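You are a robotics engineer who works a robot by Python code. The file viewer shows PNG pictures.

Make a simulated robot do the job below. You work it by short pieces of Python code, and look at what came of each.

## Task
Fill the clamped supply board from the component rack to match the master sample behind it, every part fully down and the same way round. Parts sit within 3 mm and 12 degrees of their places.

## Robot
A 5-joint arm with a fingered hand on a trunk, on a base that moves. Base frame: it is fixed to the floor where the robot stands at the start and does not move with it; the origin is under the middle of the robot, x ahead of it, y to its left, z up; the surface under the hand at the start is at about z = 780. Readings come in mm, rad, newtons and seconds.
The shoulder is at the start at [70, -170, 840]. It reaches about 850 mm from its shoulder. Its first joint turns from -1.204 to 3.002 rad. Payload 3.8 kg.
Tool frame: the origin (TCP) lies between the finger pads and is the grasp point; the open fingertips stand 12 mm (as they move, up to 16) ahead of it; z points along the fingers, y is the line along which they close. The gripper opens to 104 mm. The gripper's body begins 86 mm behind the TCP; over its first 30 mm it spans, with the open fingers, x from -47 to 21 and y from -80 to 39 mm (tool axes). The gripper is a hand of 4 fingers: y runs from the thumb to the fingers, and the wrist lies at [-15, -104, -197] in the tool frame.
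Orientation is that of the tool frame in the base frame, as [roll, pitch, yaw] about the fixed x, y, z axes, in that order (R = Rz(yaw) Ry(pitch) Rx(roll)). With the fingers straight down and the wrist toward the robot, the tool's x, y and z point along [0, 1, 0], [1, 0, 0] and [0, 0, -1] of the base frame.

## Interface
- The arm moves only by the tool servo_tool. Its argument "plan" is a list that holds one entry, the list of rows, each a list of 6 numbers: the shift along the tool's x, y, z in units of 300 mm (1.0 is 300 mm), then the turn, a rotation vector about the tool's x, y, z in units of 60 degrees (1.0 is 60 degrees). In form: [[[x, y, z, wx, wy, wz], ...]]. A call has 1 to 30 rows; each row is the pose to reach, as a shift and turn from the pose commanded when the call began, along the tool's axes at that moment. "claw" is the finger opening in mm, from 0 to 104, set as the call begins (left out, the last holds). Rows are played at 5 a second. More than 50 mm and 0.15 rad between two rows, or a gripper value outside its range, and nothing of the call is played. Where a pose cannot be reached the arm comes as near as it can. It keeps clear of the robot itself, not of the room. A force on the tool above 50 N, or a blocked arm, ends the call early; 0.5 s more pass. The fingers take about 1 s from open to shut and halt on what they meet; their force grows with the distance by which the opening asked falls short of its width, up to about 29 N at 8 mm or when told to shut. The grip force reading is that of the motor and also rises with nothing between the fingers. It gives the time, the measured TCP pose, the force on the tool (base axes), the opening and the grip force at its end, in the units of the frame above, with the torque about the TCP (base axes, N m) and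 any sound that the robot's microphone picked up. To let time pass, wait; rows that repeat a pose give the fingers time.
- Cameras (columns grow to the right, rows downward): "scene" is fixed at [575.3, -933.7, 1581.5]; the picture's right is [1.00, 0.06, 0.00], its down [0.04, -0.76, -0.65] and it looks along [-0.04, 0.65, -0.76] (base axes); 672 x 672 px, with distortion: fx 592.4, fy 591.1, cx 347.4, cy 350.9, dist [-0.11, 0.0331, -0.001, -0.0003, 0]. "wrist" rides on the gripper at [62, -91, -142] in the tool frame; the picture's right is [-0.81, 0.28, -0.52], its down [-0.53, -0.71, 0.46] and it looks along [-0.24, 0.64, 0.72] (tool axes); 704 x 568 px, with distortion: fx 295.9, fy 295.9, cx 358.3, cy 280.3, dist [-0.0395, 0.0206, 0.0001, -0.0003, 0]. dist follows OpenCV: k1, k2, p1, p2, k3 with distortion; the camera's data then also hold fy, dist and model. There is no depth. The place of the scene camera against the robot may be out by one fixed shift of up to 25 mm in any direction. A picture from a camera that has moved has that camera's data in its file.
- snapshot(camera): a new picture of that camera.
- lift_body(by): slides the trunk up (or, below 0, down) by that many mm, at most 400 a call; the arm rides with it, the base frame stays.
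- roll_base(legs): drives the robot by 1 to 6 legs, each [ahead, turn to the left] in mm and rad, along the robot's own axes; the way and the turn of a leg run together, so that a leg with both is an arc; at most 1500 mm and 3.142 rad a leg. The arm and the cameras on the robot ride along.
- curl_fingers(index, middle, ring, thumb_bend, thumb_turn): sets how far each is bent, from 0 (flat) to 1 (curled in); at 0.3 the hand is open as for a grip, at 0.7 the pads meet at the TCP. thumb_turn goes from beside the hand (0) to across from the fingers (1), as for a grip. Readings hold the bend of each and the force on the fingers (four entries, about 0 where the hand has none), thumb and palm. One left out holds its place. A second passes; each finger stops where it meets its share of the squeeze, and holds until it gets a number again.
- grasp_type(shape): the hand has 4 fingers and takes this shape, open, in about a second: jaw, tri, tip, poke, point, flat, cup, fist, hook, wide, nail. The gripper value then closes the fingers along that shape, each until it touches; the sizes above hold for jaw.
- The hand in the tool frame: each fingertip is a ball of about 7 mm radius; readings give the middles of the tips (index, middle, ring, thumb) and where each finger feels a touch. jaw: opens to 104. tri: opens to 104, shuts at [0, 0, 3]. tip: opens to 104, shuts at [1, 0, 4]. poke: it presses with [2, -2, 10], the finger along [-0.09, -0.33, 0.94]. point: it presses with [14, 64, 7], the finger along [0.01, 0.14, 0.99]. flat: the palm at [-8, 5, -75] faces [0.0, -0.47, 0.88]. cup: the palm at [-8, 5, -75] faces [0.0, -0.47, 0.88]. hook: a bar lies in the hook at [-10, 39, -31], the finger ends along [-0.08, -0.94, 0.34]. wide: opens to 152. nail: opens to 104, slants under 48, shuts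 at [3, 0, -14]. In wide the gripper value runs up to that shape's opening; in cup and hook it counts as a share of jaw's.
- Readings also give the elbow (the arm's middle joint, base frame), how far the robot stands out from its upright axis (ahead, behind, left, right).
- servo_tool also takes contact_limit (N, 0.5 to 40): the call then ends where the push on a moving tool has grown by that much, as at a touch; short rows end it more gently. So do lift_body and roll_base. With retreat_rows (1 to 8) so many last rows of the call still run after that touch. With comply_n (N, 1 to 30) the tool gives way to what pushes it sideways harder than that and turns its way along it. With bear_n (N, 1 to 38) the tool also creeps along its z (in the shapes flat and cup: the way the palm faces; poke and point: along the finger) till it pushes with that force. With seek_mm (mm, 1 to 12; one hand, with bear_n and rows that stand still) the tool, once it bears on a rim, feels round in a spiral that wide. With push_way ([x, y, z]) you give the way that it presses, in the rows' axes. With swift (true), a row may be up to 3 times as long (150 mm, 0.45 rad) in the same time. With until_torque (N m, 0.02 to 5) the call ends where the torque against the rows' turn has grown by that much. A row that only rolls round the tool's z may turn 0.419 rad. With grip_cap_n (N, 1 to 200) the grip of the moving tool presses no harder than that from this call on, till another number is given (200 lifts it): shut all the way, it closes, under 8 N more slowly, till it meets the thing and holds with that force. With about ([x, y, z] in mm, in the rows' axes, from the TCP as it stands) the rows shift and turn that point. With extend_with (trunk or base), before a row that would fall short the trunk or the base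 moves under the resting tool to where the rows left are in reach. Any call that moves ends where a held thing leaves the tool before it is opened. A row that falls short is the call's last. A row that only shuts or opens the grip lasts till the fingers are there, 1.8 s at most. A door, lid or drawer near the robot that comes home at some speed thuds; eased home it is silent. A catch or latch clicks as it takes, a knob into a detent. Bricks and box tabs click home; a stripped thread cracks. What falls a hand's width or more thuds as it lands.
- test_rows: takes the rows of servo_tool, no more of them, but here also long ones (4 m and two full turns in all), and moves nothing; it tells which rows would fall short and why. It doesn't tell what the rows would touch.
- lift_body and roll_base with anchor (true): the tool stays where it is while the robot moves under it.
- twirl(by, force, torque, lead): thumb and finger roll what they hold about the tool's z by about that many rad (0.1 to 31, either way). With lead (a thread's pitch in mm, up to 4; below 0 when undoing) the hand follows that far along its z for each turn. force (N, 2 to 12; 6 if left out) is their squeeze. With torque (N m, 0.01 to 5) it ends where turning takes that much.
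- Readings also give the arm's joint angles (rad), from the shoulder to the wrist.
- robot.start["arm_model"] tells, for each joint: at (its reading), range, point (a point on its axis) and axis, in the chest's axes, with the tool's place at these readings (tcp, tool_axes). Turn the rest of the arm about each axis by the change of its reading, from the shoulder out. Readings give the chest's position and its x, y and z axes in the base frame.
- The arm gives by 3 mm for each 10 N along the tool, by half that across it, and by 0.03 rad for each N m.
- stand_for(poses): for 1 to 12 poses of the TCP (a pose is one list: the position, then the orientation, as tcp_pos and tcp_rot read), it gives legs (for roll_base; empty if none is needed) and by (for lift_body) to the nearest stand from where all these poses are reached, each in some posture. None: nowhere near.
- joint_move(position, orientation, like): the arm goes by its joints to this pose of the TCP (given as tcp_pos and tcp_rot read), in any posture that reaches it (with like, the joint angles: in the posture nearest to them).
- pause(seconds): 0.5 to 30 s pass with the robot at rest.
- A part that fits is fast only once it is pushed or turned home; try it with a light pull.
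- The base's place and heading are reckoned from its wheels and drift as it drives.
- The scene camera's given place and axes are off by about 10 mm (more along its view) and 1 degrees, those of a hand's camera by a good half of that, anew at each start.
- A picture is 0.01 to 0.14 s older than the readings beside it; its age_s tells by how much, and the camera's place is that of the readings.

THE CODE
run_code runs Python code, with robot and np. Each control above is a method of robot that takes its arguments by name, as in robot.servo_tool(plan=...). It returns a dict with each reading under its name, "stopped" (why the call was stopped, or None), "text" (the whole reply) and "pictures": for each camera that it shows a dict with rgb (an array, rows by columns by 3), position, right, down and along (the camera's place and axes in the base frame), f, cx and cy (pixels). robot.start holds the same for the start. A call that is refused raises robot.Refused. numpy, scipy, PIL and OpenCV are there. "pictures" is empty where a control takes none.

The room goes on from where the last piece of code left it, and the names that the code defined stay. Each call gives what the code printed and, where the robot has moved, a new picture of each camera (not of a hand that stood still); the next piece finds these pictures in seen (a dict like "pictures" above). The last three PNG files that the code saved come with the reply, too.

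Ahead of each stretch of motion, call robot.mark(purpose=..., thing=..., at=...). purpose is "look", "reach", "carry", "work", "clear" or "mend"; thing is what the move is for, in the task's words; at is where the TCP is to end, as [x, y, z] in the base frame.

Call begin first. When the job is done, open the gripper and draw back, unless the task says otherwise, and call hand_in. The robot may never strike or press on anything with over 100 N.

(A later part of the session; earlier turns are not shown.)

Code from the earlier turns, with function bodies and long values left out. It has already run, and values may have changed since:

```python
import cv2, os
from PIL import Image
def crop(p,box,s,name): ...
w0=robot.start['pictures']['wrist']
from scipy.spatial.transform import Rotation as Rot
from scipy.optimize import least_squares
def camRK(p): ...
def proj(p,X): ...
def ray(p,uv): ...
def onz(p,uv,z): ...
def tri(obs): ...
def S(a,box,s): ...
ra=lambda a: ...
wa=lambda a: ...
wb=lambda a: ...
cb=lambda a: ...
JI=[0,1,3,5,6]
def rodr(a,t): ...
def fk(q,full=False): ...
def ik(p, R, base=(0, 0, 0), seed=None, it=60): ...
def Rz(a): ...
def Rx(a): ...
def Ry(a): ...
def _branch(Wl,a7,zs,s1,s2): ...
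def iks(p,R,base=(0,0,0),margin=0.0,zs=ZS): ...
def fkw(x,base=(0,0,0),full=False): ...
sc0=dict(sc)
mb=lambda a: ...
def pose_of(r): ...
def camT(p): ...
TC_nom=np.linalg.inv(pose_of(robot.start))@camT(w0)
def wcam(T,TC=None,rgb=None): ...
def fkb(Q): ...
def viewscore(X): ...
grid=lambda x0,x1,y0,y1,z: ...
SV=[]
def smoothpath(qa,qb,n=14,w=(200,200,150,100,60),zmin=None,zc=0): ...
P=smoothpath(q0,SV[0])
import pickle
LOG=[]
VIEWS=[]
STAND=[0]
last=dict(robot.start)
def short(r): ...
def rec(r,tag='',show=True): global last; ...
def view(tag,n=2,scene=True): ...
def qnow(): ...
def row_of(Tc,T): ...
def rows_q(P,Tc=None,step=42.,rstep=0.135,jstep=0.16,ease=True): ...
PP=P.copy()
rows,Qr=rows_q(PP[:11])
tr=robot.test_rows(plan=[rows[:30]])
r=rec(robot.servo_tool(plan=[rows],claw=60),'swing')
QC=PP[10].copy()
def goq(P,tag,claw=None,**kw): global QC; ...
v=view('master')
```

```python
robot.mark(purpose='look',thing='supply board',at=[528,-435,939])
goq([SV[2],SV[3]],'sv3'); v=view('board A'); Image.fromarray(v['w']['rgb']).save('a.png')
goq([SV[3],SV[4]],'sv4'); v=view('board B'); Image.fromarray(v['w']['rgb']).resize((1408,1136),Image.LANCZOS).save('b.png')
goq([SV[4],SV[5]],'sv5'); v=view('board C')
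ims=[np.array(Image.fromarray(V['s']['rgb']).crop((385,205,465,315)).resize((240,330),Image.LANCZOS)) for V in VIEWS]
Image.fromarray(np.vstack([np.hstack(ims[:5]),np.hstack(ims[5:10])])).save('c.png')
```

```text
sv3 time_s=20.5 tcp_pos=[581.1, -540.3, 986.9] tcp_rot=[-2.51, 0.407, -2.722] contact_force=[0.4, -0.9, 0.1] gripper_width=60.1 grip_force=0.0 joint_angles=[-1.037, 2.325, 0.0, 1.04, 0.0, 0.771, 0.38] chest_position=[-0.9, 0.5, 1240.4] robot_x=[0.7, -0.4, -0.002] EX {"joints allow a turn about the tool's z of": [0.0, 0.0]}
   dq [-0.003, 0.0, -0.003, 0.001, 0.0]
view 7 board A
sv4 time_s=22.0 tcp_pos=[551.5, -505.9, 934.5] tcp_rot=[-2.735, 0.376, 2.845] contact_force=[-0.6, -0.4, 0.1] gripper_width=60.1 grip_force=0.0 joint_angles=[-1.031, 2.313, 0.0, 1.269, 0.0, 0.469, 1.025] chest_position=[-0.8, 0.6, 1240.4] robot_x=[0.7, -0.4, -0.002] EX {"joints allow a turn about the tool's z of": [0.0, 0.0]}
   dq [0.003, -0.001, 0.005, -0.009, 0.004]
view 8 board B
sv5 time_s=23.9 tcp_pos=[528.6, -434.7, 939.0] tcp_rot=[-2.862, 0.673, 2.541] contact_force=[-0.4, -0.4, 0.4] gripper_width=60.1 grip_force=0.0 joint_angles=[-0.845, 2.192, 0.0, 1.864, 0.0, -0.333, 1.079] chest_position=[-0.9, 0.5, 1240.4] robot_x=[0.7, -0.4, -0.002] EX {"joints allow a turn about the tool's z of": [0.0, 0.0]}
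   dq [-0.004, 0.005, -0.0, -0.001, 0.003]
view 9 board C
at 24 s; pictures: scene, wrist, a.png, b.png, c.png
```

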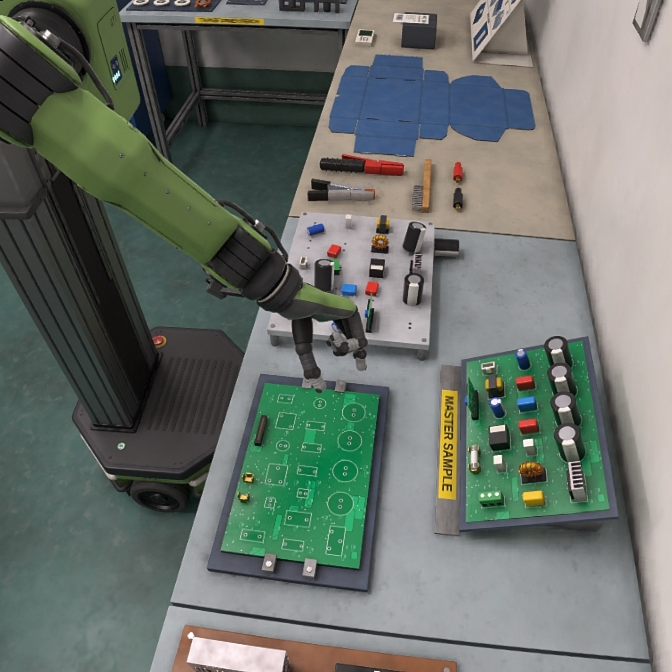

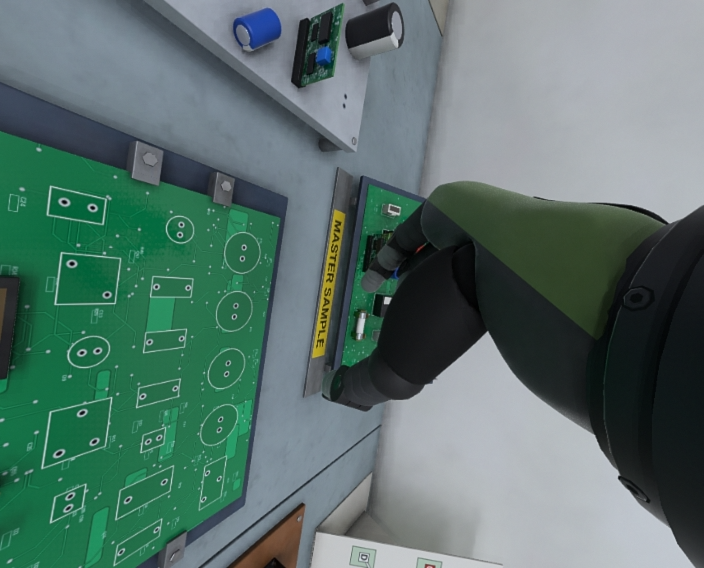

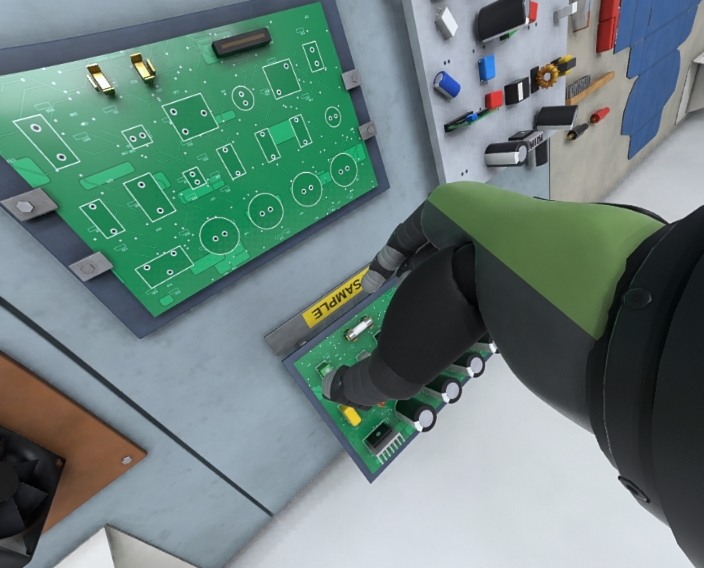

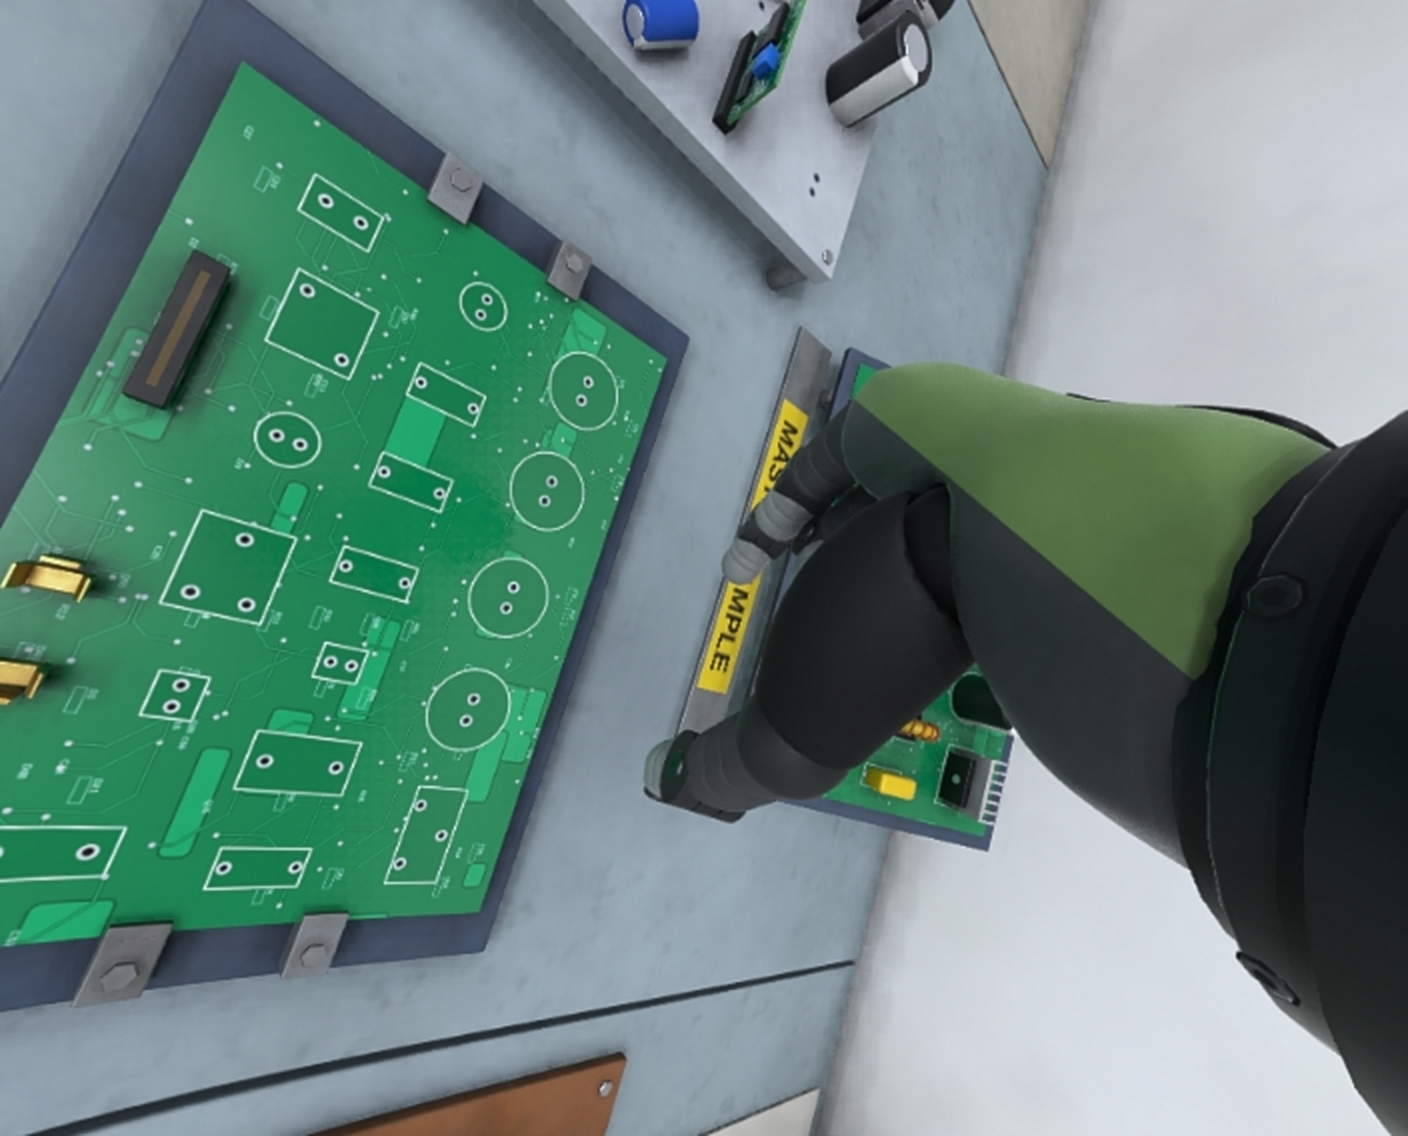

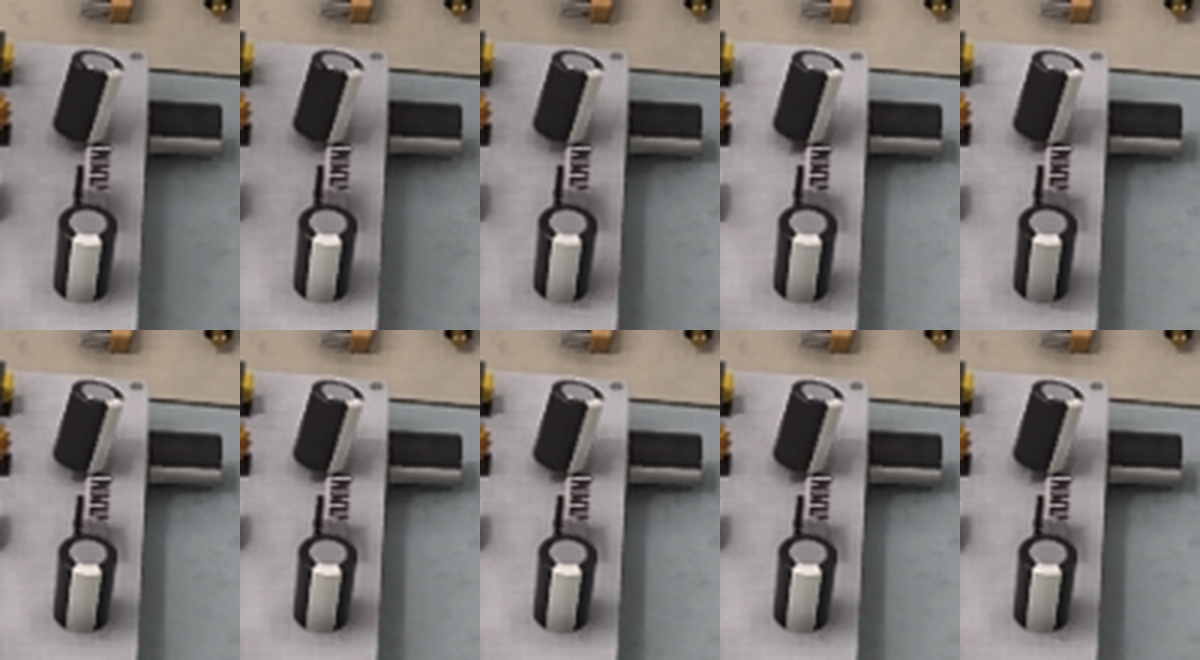

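```python
pads8={'conn':[(326,200),(361,222)],'xfmr':[(307,290),(342,360)],'blueB':[(277,435),(300,444)],'relay':[(245,539),(190,591),(246,604)],'whiteB':[(181,685),(172,706)],'term':[(88,851)],
'blueC':[(487,299),(480,314)],'red1':[(421,382),(473,408)],'bluef':[(384,471),(440,493)],'red2':[(343,566),(404,582)],'whiteC':[(331,661),(351,666)],'toroid':[(265,761),(336,768)],'yellow':[(223,868),(296,868)],
'cap1':[(588,382),(581,400)],'cap2':[(551,481),(544,500)],'cap3':[(513,587),(506,607)],'cap4':[(473,699),(466,720)],'heat':[(421,805),(441,835),(399,863)]}
PN=[];PX=[]
for k,L in pads8.items():
    for i,a in enumerate(L): PN.append((k,i)); PX.append(onz(VIEWS[8]['w'],S(a,(0,0),2),802)[0])
def rectify(p,x0,x1,y0,y1,z,res=0.25,T=None,interp=cv2.INTER_CUBIC):
    # picture: right = -y, up = +x  (as seen from the robot); T optional plane frame
    ys=np.arange(y1,y0,-res); xs=np.arange(x1,x0,-res); Y,X=np.meshgrid(ys,xs)
    P=np.c_[X.ravel(),Y.ravel(),np.full(X.size,z)]
    if T is not None: P=P@T[:3,:3].T+T[:3,3]
    uv=proj(p,P).astype(np.float32); R,K,c,d=camRK(p); dep=(P-c)@R[2]; uv[dep<0.35*np.linalg.norm(P-c,axis=1)]=-100
    uv=uv.reshape(X.shape+(2,))
    return cv2.remap(p['rgb'],uv[...,0],uv[...,1],interp)
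ims=[rectify(VIEWS[i]['w'],380,620,-660,-320,802,0.5) for i in (5,6,7,8,9)]+[rectify(sc0,380,620,-660,-320,802,0.5)]
for im in ims:
    for X in PX: cv2.circle(im,(int((-320-X[1])/.5),int((620-X[0])/.5)),1,(255,0,0),-1)
Image.fromarray(np.vstack([np.hstack(ims[0:2]),np.hstack(ims[2:4]),np.hstack(ims[4:6])])).save('a.png')
for V in VIEWS: print(V['tag'],(np.linalg.inv(pose_of(V['r']))@camT(V['w']))[:3,3],np.degrees(Rot.from_matrix((TC_nom[:3,:3].T@pose_of(V['r'])[:3,:3].T@camT(V['w'])[:3,:3])).as_rotvec()))
```

```text
start [  61.03  -91.62 -142.55] [-0. -0.  0.]
tip [  61.03  -91.62 -142.55] [-0.    0.   -0.01]
high [  62.08  -91.72 -142.11] [-0.05  0.08 -0.11]
rack A [  62.6   -90.72 -142.19] [ 0.07  0.05 -0.06]
rack B [  62.19  -90.84 -141.15] [0.14 0.19 0.  ]
rack C [  60.34  -91.79 -140.29] [0.1  0.03 0.  ]
master [  61.37  -91.35 -142.71] [ 0.05  0.09 -0.09]
board A [  62.63  -88.89 -142.07] [0.17 0.05 0.06]
board B [  63.14  -91.59 -142.21] [ 0.14 -0.03 -0.06]
board C [  63.22  -90.9  -142.88] [ 0.12  0.01 -0.08]
at 24 s; pictures: a.png
```

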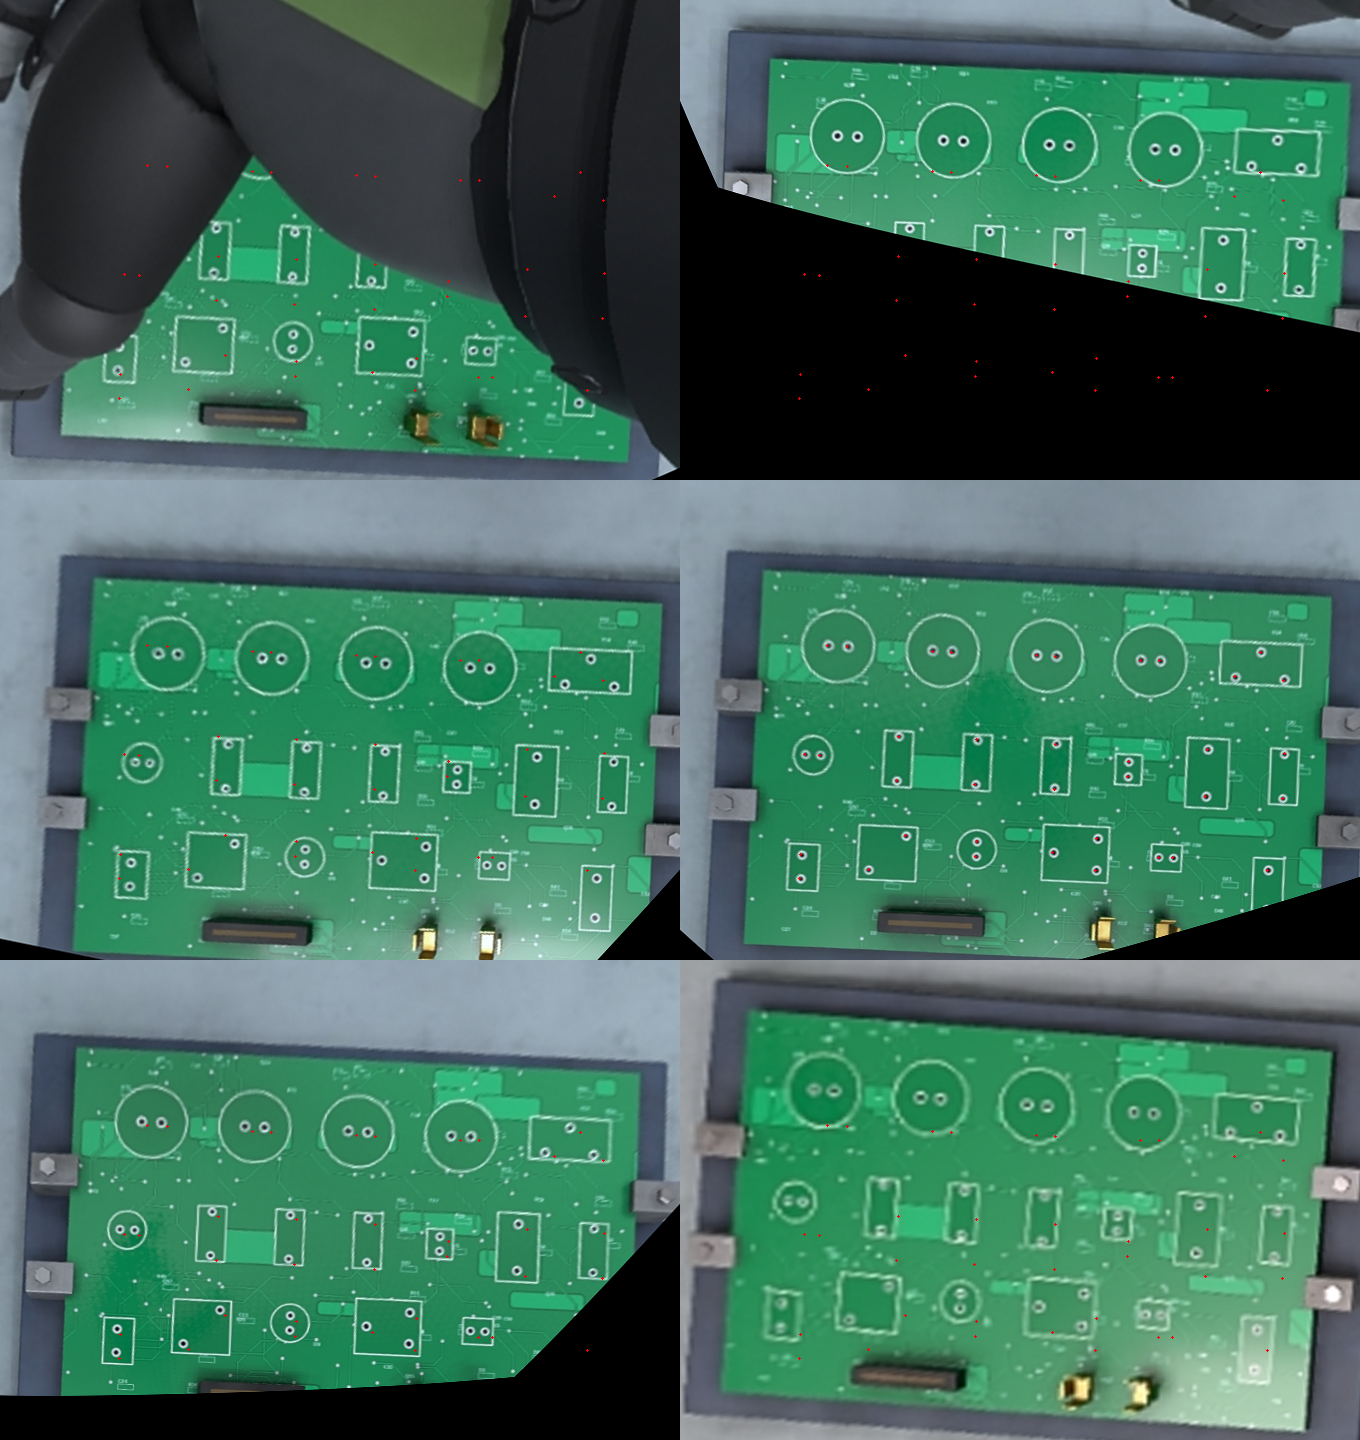

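```python
from scipy import ndimage as ndi
PN.append(('term',1)); PX.append(PX[PN.index(('term',0))]+np.array([-20,-0.7,0])); PX=np.array(PX)
def patch(p,X,half,res,T=None,ch=None):
    n=int(round(half/res)); g=np.arange(-n,n+1)*res; A,B=np.meshgrid(g,g,indexing='ij')
    D=np.c_[A.ravel(),B.ravel(),np.zeros(A.size)]
    if T is not None: D=D@T[:3,:3].T
    uv=proj(p,X+D).astype(np.float32).reshape(A.shape+(2,))
    im=p['rgb'][...,0] if ch is None else ch
    return cv2.remap(im.astype(np.float32),uv[...,0],uv[...,1],cv2.INTER_CUBIC,borderMode=cv2.BORDER_REPLICATE)
def subpeak(C):
    i,j=np.unravel_index(C.argmax(),C.shape); s=C[i,j]
    if i in(0,C.shape[0]-1) or j in(0,C.shape[1]-1): return None,s
    di=0.5*(C[i-1,j]-C[i+1,j])/(C[i-1,j]-2*s+C[i+1,j]); dj=0.5*(C[i,j-1]-C[i,j+1])/(C[i,j-1]-2*s+C[i,j+1])
    return np.array([i+di-(C.shape[0]-1)/2,j+dj-(C.shape[1]-1)/2]),s
def findspot(p,X,tmpl,search,res=0.2,T=None):
    h=(tmpl.shape[0]-1)/2*res
    C=cv2.matchTemplate(patch(p,X,h+search,res,T),tmpl,cv2.TM_CCOEFF_NORMED); d,s=subpeak(C)
    if d is None: return None,s
    D=np.r_[d*res,0]; 
    if T is not None: D=T[:3,:3]@D
    return X+D,s
g=np.arange(-15,16)*.2; rr=np.hypot(*np.meshgrid(g,g))
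RING=cv2.GaussianBlur(np.where(rr<1.2,0,np.where(rr<2.5,1,0.2)).astype(np.float32),(0,0),2.5)
DOT=cv2.GaussianBlur(np.where(rr<1.5,0,1).astype(np.float32),(0,0),2.5)
def inimg(p,uv,m=4): return m<uv[0]<p['rgb'].shape[1]-m and m<uv[1]<p['rgb'].shape[0]-m
OBS=[]  # (view, cam, pt, uv)
shifts={5:(13,2),6:(15,-6),7:(-4,-5),8:(0,0),9:(2.5,4),4:(13,2),'s':(17,8)}
ref=rectify(VIEWS[8]['w'],380,620,-660,-320,802,0.5)[...,0].astype(np.float32)
for vi,sh in shifts.items():
    p=sc0 if vi=='s' else VIEWS[vi]['w']; got=[]
    off=np.tile(np.r_[sh,0.],(len(PX),1))
    for it,se in enumerate((3.4,2,1)):
        got=[]
        for k,X in enumerate(PX):
            if not inimg(p,proj(p,X+off[k])[0]): continue
            Y,s=findspot(p,X+off[k],RING,se)
            if Y is not None and s>(0.45 if vi=='s' else 0.6): got.append((k,Y,s))
        if len(got)<3: break
        A=np.c_[PX[[g_[0] for g_ in got],:2]-[500,-480],np.ones(len(got))*30]; D=np.array([g_[1]-PX[g_[0]] for g_ in got]); Dm=np.median(D,0)
        M=np.linalg.solve(A.T@A+np.eye(3)*300,A.T@(D-Dm)); off=Dm+np.c_[PX[:,:2]-[500,-480],np.ones(len(PX))*30]@M
    print(vi,len(got),np.round([g_[2] for g_ in got],2).min() if got else None)
    for k,Y,s in got: OBS.append((vi,k,proj(p,Y)[0]))
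# rack holes from view 4 (2x picture)
h4=[(296,226),(312,230),(732,347),(750,352),(604,431),(269,468),(556,555),(654,585),(670,589),(76,564),(92,568),(192,599),(236,613)]
RH=np.array([onz(VIEWS[4]['w'],S(a,(0,0),2),831)[0] for a in h4]); print(RH)
ims=[rectify(VIEWS[i]['w'],380,720,-280,90,831,0.8) for i in (0,2,4,5,7)]+[rectify(sc0,380,720,-280,90,831,0.8)]
for im in ims:
    for X in RH: cv2.circle(im,(int((90-X[1])/.8),int((720-X[0])/.8)),1,(255,0,0),-1)
Image.fromarray(np.vstack([np.hstack(ims[0:3]),np.hstack(ims[3:6])])).save('a.png')
```

```text
5 15 0.67
6 20 0.69
7 37 0.67
8 37 0.68
9 36 0.7
4 7 0.65
s 33 0.46
[[ 652.42   35.42  831.  ]
 [ 652.19   25.66  831.  ]
 [ 637.63 -223.95  831.  ]
 [ 637.11 -234.12  831.  ]
 [ 570.52 -172.3   831.  ]
 [ 509.16  -18.93  831.  ]
 [ 501.12 -169.63  831.  ]
 [ 498.34 -218.6   831.  ]
 [ 498.31 -226.39  831.  ]
 [ 442.33   42.57  831.  ]
 [ 442.3    34.87  831.  ]
 [ 439.74  -15.23  831.  ]
 [ 438.57  -37.36  831.  ]]
at 24 s; pictures: a.png
```

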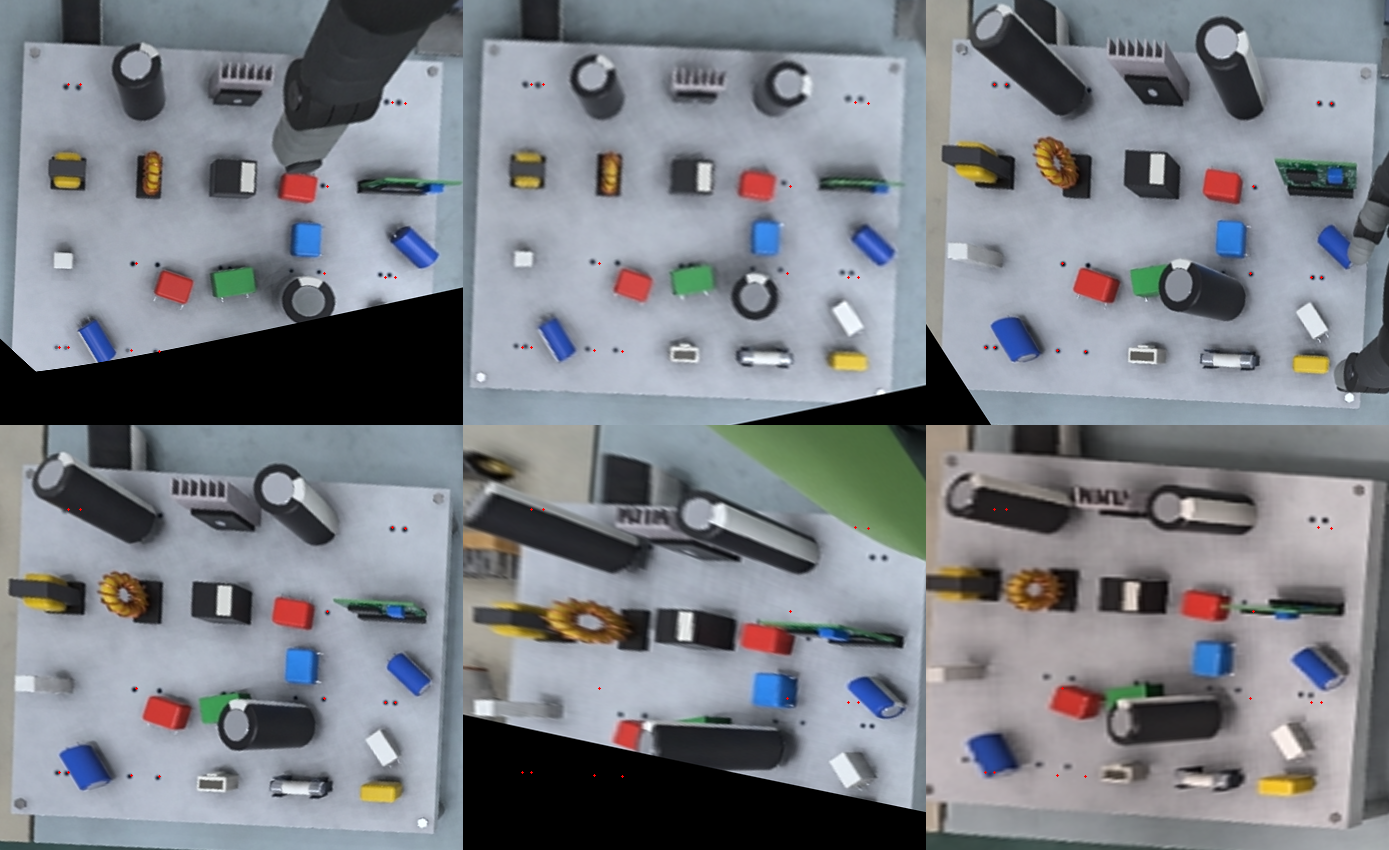

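```python
NP=len(PX); OBS=[o for o in OBS if o[1]<NP]
for vi,sh in {0:(-1,2),2:(0,5),4:(0,0),5:(0,0),7:(-22,-12),'s':(6,5)}.items():
    p=sc0 if vi=='s' else VIEWS[vi]['w']; n=0
    for k,X in enumerate(RH):
        X=X+np.r_[sh,0]
        if not inimg(p,proj(p,X)[0]): continue
        Y,s=findspot(p,X,DOT,3.6)
        if Y is not None and s>0.75: OBS.append((vi,NP+k,proj(p,Y)[0])); n+=1
    print(vi,n)
for vi,L in {3:[(289,490),(297,490)],8:[(407,95.5),(408,89)],9:[(344.5,106),(345.5,96)]}.items():
    p=VIEWS[vi]['w']
    ks=(2,3) if vi==3 else (3,2)
    for k,uv in zip(ks,L):
        Y,s=findspot(p,onz(p,uv,831)[0],DOT,3); print(vi,k,Y,s)
        if Y is not None and s>0.7: OBS.append((vi,NP+k,proj(p,Y)[0]))
def se3(v):
    T=np.eye(4); T[:3,:3]=Rot.from_rotvec(v[3:]).as_matrix(); T[:3,3]=v[:3]; return T
def log6(T): return np.r_[T[:3,3],Rot.from_matrix(T[:3,:3]).as_rotvec()]
def setcam(p,C):
    p=dict(p); p.update(position=C[:3,3],right=C[:3,0],down=C[:3,1],along=C[:3,2]); return p
vis_=sorted({o[0] for o in OBS if o[0]!='s'})
def BA(use):
    X0=np.vstack([PX,RH])
    base={vi:(camT(VIEWS[vi]['w'])@np.linalg.inv(TC_nom) if use=='cam' else pose_of(VIEWS[vi]['r'])) for vi in vis_}
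    def unpack(x):
        TC=TC_nom@se3(x[:6]); CS=camT(sc0)@se3(x[6:12]); zb,zr=x[12:14]
        d={vi:x[14+6*i:20+6*i] for i,vi in enumerate(vis_)}
        X=np.c_[X0[:,:2]+x[14+6*len(vis_):].reshape(-1,2),np.r_[np.full(NP,802+zb),np.full(len(RH),831+zr)]]
        return TC,CS,d,X
    grp={}
    for vi,k,uv in OBS: grp.setdefault(vi,[]).append((k,uv))
    def f(x):
        TC,CS,d,X=unpack(x); r=[]
        for vi,L in grp.items():
            p=setcam(sc0,CS) if vi=='s' else wcam(base[vi]@se3(d[vi]),TC)
            r.append(((proj(p,X[[l[0] for l in L]])-[l[1] for l in L])/0.15).ravel())
        for vi in vis_: r.append(d[vi]/np.r_[[.7]*3,[.0015]*3])
        r.append(x[:6]/np.r_[[8]*3,[.015]*3]); r.append(x[14+6*len(vis_):]/100)
        return np.concatenate(r)
    n=14+6*len(vis_)+2*len(X0); xs=np.ones(n); 
    s=least_squares(f,np.zeros(n),x_scale='jac'); s=least_squares(f,s.x,x_scale='jac',loss='soft_l1',f_scale=2)
    TC,CS,d,X=unpack(s.x); r=f(s.x)[:2*len(OBS)]*.15
    cov=np.linalg.inv(s.jac.T@s.jac)
    print(use,'cost',s.cost,'rms px',r.std(),'max',np.abs(r).max(),'TC',TC[:3,3],np.degrees(s.x[3:6]),'sd',np.sqrt(np.diag(cov))[:3],'z',X[0,2],X[-1,2],np.sqrt(np.diag(cov))[12:14],'scene',CS[:3,3])
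    for vi in vis_: print('  ',vi,d[vi][:3],np.degrees(d[vi][3:]))
    return TC,CS,{vi:base[vi]@se3(d[vi]) for vi in vis_},X
resA=BA('cam'); resB=BA('tcp')
```

```text
0 12
2 9
4 13
5 11
7 6
s 3
3 2 [ 640.71 -226.27  831.  ] 0.8876905
3 3 [ 640.27 -236.33  831.  ] 0.9052212
8 3 [ 617.69 -239.59  831.  ] 0.91533524
8 2 [ 618.13 -229.82  831.  ] 0.8936163
9 3 [ 616.81 -236.16  831.  ] 0.9152487
9 2 [ 617.25 -226.6   831.  ] 0.90926105
cam cost 98.47066236903223 rms px 0.12823174821211006 max 2.2170234356834726 TC [  58.82  -96.6  -141.93] [-0.8   0.51  0.19] sd [0.46 0.5  0.8 ] z 800.7134277269395 826.8638676625467 [0.83 0.8 ] scene [ 569.93 -937.48 1581.5 ]
   0 [ 0.09  0.1  -0.2 ] [-0.01 -0.01 -0.08]
   2 [0.18 0.27 0.06] [-0.05  0.04 -0.01]
   3 [-0.44  0.27 -0.19] [-0.01 -0.03 -0.02]
   4 [-0.04 -0.28  0.46] [ 0.1   0.14 -0.17]
   5 [ 0.13  0.36 -0.26] [ 0.05 -0.02  0.02]
   6 [ 0.11 -0.44  0.54] [-0.05  0.01  0.06]
   7 [ 0.25 -0.4  -0.01] [0.11 0.   0.05]
   8 [-0.01  0.8  -0.44] [-0.07 -0.07  0.04]
   9 [-0.31 -0.71  0.07] [-0.04 -0.03  0.06]
tcp cost 95.0009650784693 rms px 0.12712653336250107 max 2.1976724871559554 TC [  59.53  -94.43 -140.93] [-0.72  0.56  0.17] sd [0.47 0.49 0.8 ] z 800.0738153816584 826.248403957332 [0.84 0.8 ] scene [ 572.07 -937.79 1581.43]
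   0 [-0.16 -0.23 -0.64] [ 0.03 -0.01 -0.05]
   2 [-0.15 -0.23 -0.14] [ 0.04 -0.03  0.01]
   3 [0.17 0.27 0.04] [-0.02  0.01 -0.  ]
   4 [0.6  0.83 0.26] [-0.02  0.09 -0.11]
   5 [-0.79  0.26  0.42] [0.04 0.02 0.03]
   6 [ 0.27 -0.34 -0.17] [-0.04 -0.02  0.06]
   7 [-0.19  0.26  0.68] [0.05 0.04 0.1 ]
   8 [-0.04 -0.27 -0.23] [-0.06 -0.05 -0.03]
   9 [ 0.24 -0.51 -0.17] [-0.04 -0.04 -0.  ]
at 24 s; pictures: none, as the robot has not moved
```

```python
TCN=se3(np.mean([log6(np.linalg.inv(TC_nom)@np.linalg.inv(pose_of(V['r']))@camT(V['w'])) for V in VIEWS[1:]],0)); TCN=TC_nom@TCN; print(TCN[:3,3])
def toolT(V):
    A=pose_of(V['r']); B=camT(V['w'])@np.linalg.inv(TCN); return A@se3(0.5*log6(np.linalg.inv(A)@B))
TC,CS,TV,X=resB
OBS=[o for o in OBS if np.linalg.norm(proj(setcam(sc0,CS) if o[0]=='s' else wcam(TV[o[0]],TC),X[o[1]])[0]-o[2])<0.6]
_po=pose_of
_m={id(V['r']):toolT(V) for V in VIEWS}
pose_of=lambda r:_m[id(r)]
TC,CS,TV,XW=BA('tcp'); pose_of=_po
print(np.round(TC,4).tolist())
for n_,x_ in zip(PN,XW): print(n_,x_[:2].round(2),end='; ')
print(); print(XW[NP:])
def drawline(im,pts,s,box,col,closed=False,th=1):
    P=((np.array(pts)+.5-np.array(box[:2]))*s-.5)*16
    if np.all(np.isfinite(P)) and np.abs(P).max()<1e6: cv2.polylines(im,[P.round().astype(np.int32)],closed,col,th,cv2.LINE_AA,4)
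def big(p,box,s):
    im=Image.fromarray(p['rgb']).crop(tuple(int(b) for b in box)); return np.array(im.resize((int(im.width*s),int(im.height*s)),Image.LANCZOS))
def sphere_outline(p,c,r):
    v=c-p['position']; v/=np.linalg.norm(v); a=np.cross(v,[0.3,0.2,1]); a/=np.linalg.norm(a); b=np.cross(v,a); t=np.linspace(0,2*np.pi,40)[:,None]
    return proj(p,c+r*(np.cos(t)*a+np.sin(t)*b))
outs=[]
for vi in (6,1):
    V=VIEWS[vi]; p=wcam(np.eye(4),TC,V['w']['rgb']); box=(290,220,430,460); im=big(p,box,4.5)
    for c in V['r']['fingertips']: drawline(im,sphere_outline(p,np.array(c),7),4.5,box,(255,0,0))
    outs.append(im)
Image.fromarray(np.hstack(outs)).save('a.png')
outs=[]
for vi,box in ((9,(270,270,390,400)),(1,(340,30,470,160))):
    V=VIEWS[vi]; p=setcam(V['s'],CS); im=big(p,box,5); T=toolT(V)
    for c in V['r']['fingertips']: drawline(im,sphere_outline(p,T[:3,:3]@c+T[:3,3],7),5,box,(255,0,0))
    outs.append(im)
Image.fromarray(np.hstack(outs)).save('b.png')
```

```text
[  62.07  -91.05 -142.02]
tcp cost 51.60271708800299 rms px 0.0687948946972816 max 0.4758744676857418 TC [  59.99  -95.53 -140.97] [-0.7   0.61  0.15] sd [0.46 0.48 0.78] z 800.2329217113218 826.2944408435186 [0.82 0.79] scene [ 570.48 -938.   1581.8 ]
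   0 [ 0.08 -0.09 -0.23] [-0.   -0.   -0.08]
   2 [ 0.13 -0.05  0.14] [ 0.    0.02 -0.  ]
   3 [-0.14  0.25 -0.08] [-0.01 -0.01 -0.01]
   4 [0.66 0.12 0.2 ] [ 0.02  0.01 -0.06]
   5 [-0.46  0.31 -0.01] [0.03 0.01 0.02]
   6 [-0.09 -0.25  0.11] [-0.04 -0.    0.04]
   7 [ 0.07 -0.02  0.34] [0.09 0.04 0.08]
   8 [-0.08  0.27 -0.34] [-0.05 -0.06  0.01]
   9 [-0.13 -0.63 -0.1 ] [-0.03 -0.02  0.03]
[[-0.8102, -0.5266, -0.2574, 59.9896], [0.2672, -0.7227, 0.6375, -95.5273], [-0.5218, 0.4477, 0.7262, -140.9743], [0.0, 0.0, 0.0, 1.0]]
('conn', 0) [ 426.54 -384.76]; ('conn', 1) [ 438.54 -385.41]; ('xfmr', 0) [ 430.65 -419.03]; ('xfmr', 1) [ 447.63 -438.05]; ('blueB', 0) [ 436.89 -473.48]; ('blueB', 1) [ 444.39 -473.89]; ('relay', 0) [ 438.47 -512.69]; ('relay', 1) [ 429.24 -534.22]; ('relay', 2) [ 445.24 -535.11]; ('whiteB', 0) [ 435.51 -565.94]; ('whiteB', 1) [ 435.08 -573.39]; ('term', 0) [ 428.4  -621.48]; ('blueC', 0) [ 489.54 -387.48]; ('blueC', 1) [ 489.1  -394.97]; ('red1', 0) [ 475.72 -433.56]; ('red1', 1) [ 498.23 -434.8 ]; ('bluef', 0) [ 473.56 -473.52]; ('bluef', 1) [ 496.06 -474.76]; ('red2', 0) [ 471.28 -513.55]; ('red2', 1) [ 493.8  -514.73]; ('whiteC', 0) [ 476.7  -550.93]; ('whiteC', 1) [ 484.14 -551.36]; ('toroid', 0) [ 466.19 -590.46]; ('toroid', 1) [ 490.18 -591.82]; ('yellow', 0) [ 464.89 -629.53]; ('yellow', 1) [ 487.37 -630.71]; ('cap1', 0) [ 545.04 -399.34]; ('cap1', 1) [ 544.48 -409.32]; ('cap2', 0) [ 542.11 -452.25]; ('cap2', 1) [ 541.52 -462.2 ]; ('cap3', 0) [ 539.14 -505.25]; ('cap3', 1) [ 538.56 -515.26]; ('cap4', 0) [ 536.15 -558.26]; ('cap4', 1) [ 535.63 -568.21]; ('heat', 0) [ 527.04 -606.41]; ('heat', 1) [ 539.81 -619.71]; ('heat', 2) [ 525.62 -631.39]; ('term', 1) [ 404.96 -614.35]; 
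[[ 645.97   30.8   826.29]
 [ 645.36   20.83  826.29]
 [ 631.58 -228.67  826.29]
 [ 631.03 -238.7   826.29]
 [ 564.23 -176.06  826.29]
 [ 502.82  -21.39  826.29]
 [ 494.37 -172.23  826.29]
 [ 491.61 -222.24  826.29]
 [ 491.2  -229.74  826.29]
 [ 436.14   41.06  826.29]
 [ 435.7    33.58  826.29]
 [ 433.01  -16.21  826.29]
 [ 431.69  -38.75  826.29]]
at 24 s; pictures: a.png, b.png
```

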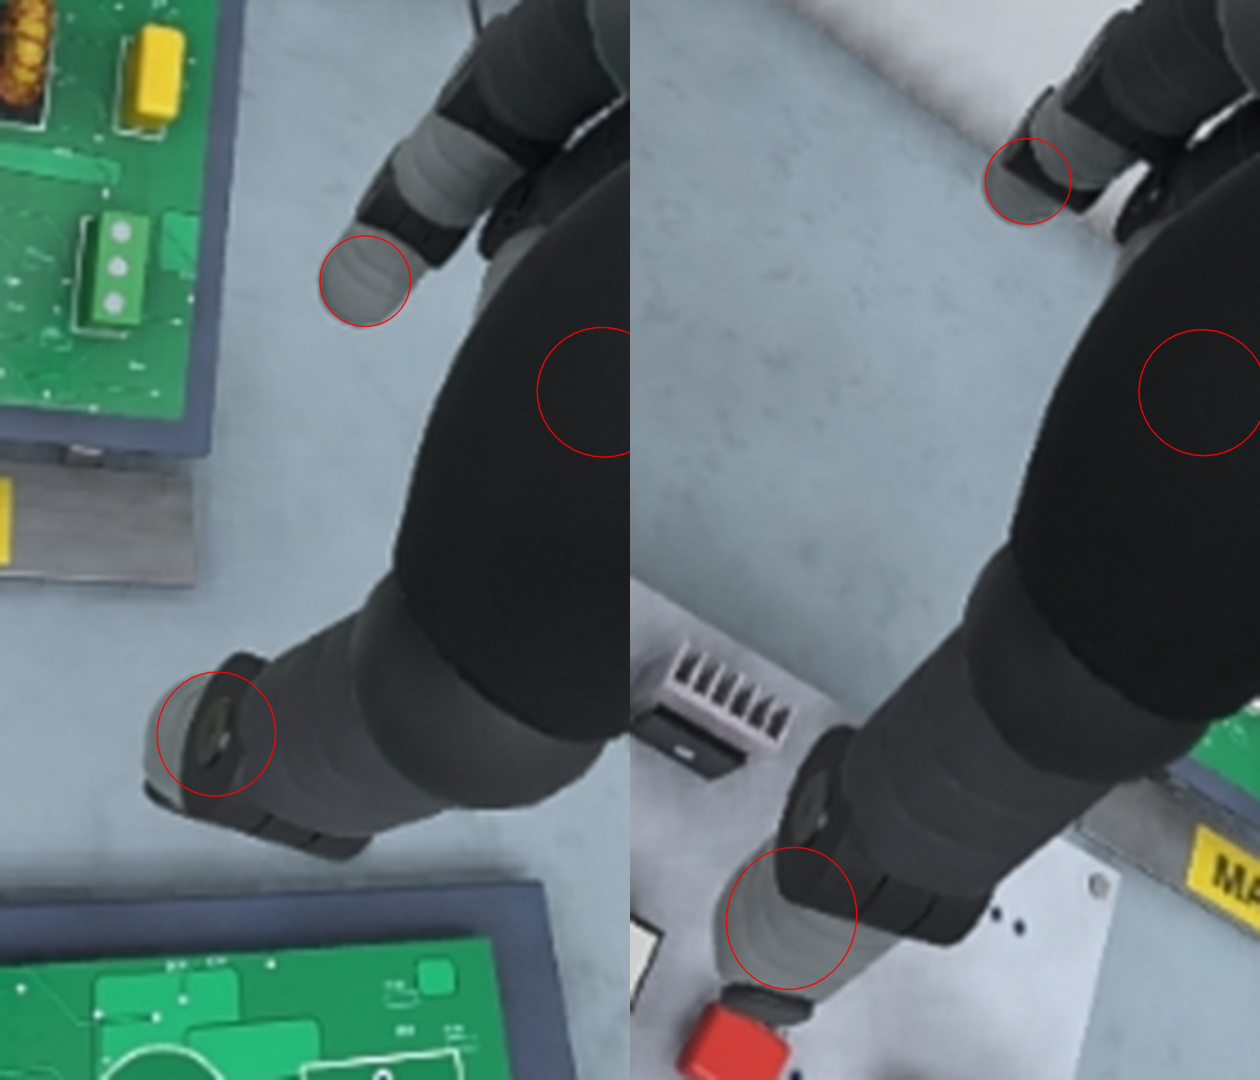

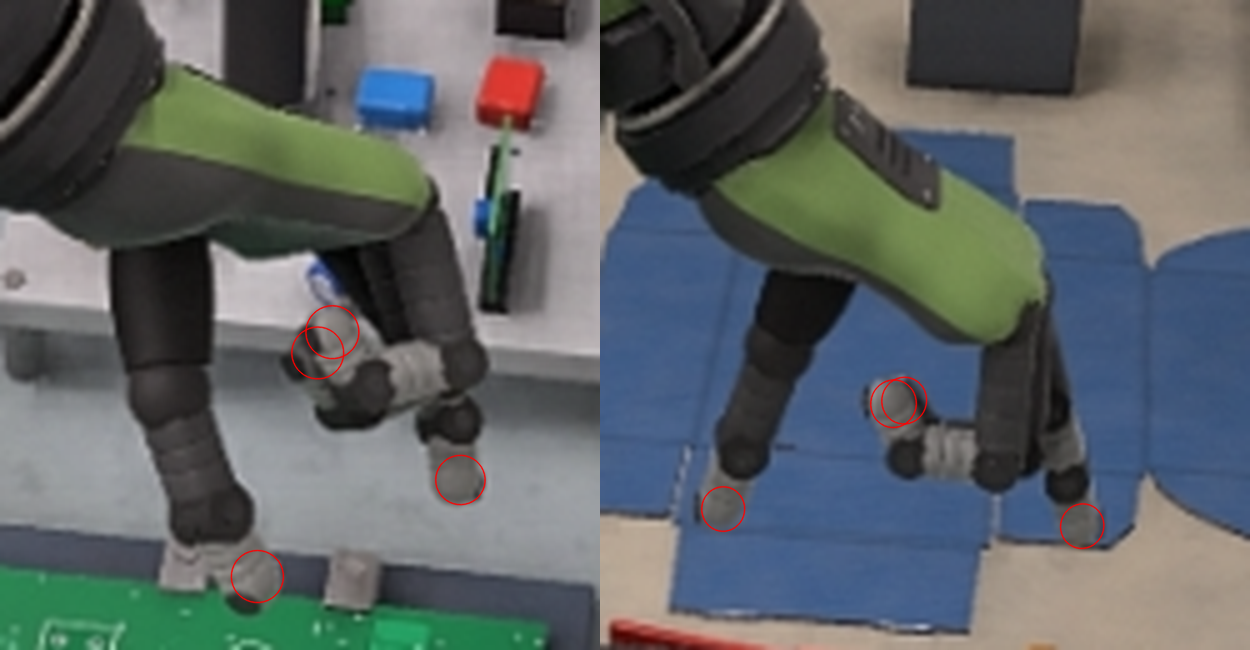

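```python
for vi,T in TV.items(): VIEWS[vi]['T']=T
VIEWS[1]['T']=TV[0]
def toolrect(V,xplane,res=0.25,y0=-130,y1=90,z0=-210,z1=25,cam='s'):
    p=setcam(V['s'],CS); T=V['T']
    ys=np.arange(y0,y1,res); zs=np.arange(z0,z1,res); Y,Z=np.meshgrid(ys,zs)
    Pt=np.c_[np.full(Y.size,xplane),Y.ravel(),Z.ravel()]@T[:3,:3].T+T[:3,3]
    uv=proj(p,Pt).astype(np.float32).reshape(Y.shape+(2,)); im=cv2.remap(p['rgb'],uv[...,0],uv[...,1],cv2.INTER_LANCZOS4)
    im=(255*(im/255.)**0.6).astype(np.uint8)
    for y in range(-120,90,20):
        for z in range(-200,25,20): cv2.circle(im,(int((y-y0)/res),int((z-z0)/res)),2,(255,255,0) if (y and z) else (255,0,0),-1)
    d=T[:3,:3].T@(T[:3,3]-CS[:3,3]); print(V['tag'],'view dir in tool',d/np.linalg.norm(d)); return im
for vi in range(3,10):
    T=VIEWS[vi]['T']; d=T[:3,:3].T@(T[:3,3]-CS[:3,3]); print(vi,d/np.linalg.norm(d))
Image.fromarray(np.hstack([toolrect(VIEWS[1],0,0.33),toolrect(VIEWS[9],0,0.33)])).save('a.png')
outs=[]
for vi in (3,4,5,6,7,8):
    V=VIEWS[vi]; p=setcam(V['s'],CS); T=V['T']; c=proj(p,T[:3,:3]@[0,-20,-70]+T[:3,3])[0].round(); box=(c[0]-90,c[1]-90,c[0]+90,c[1]+90)
    im=big(p,box,2.6); im=(255*(im/255.)**0.6).astype(np.uint8)
    for c in V['r']['fingertips']: drawline(im,sphere_outline(p,T[:3,:3]@c+T[:3,3],7),2.6,box,(255,0,0))
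    outs.append(im)
Image.fromarray(np.vstack([np.hstack(outs[:3]),np.hstack(outs[3:])])).save('b.png')
```

```text
3 [ 0.34 -0.67  0.66]
4 [0.37 0.1  0.92]
5 [0.31 0.26 0.92]
6 [ 0.38 -0.19  0.91]
7 [0.11 0.91 0.4 ]
8 [0.48 0.76 0.44]
9 [0.8  0.56 0.22]
tip view dir in tool [0.87 0.02 0.48]
board C view dir in tool [0.8  0.56 0.22]
at 24 s; pictures: a.png, b.png
```

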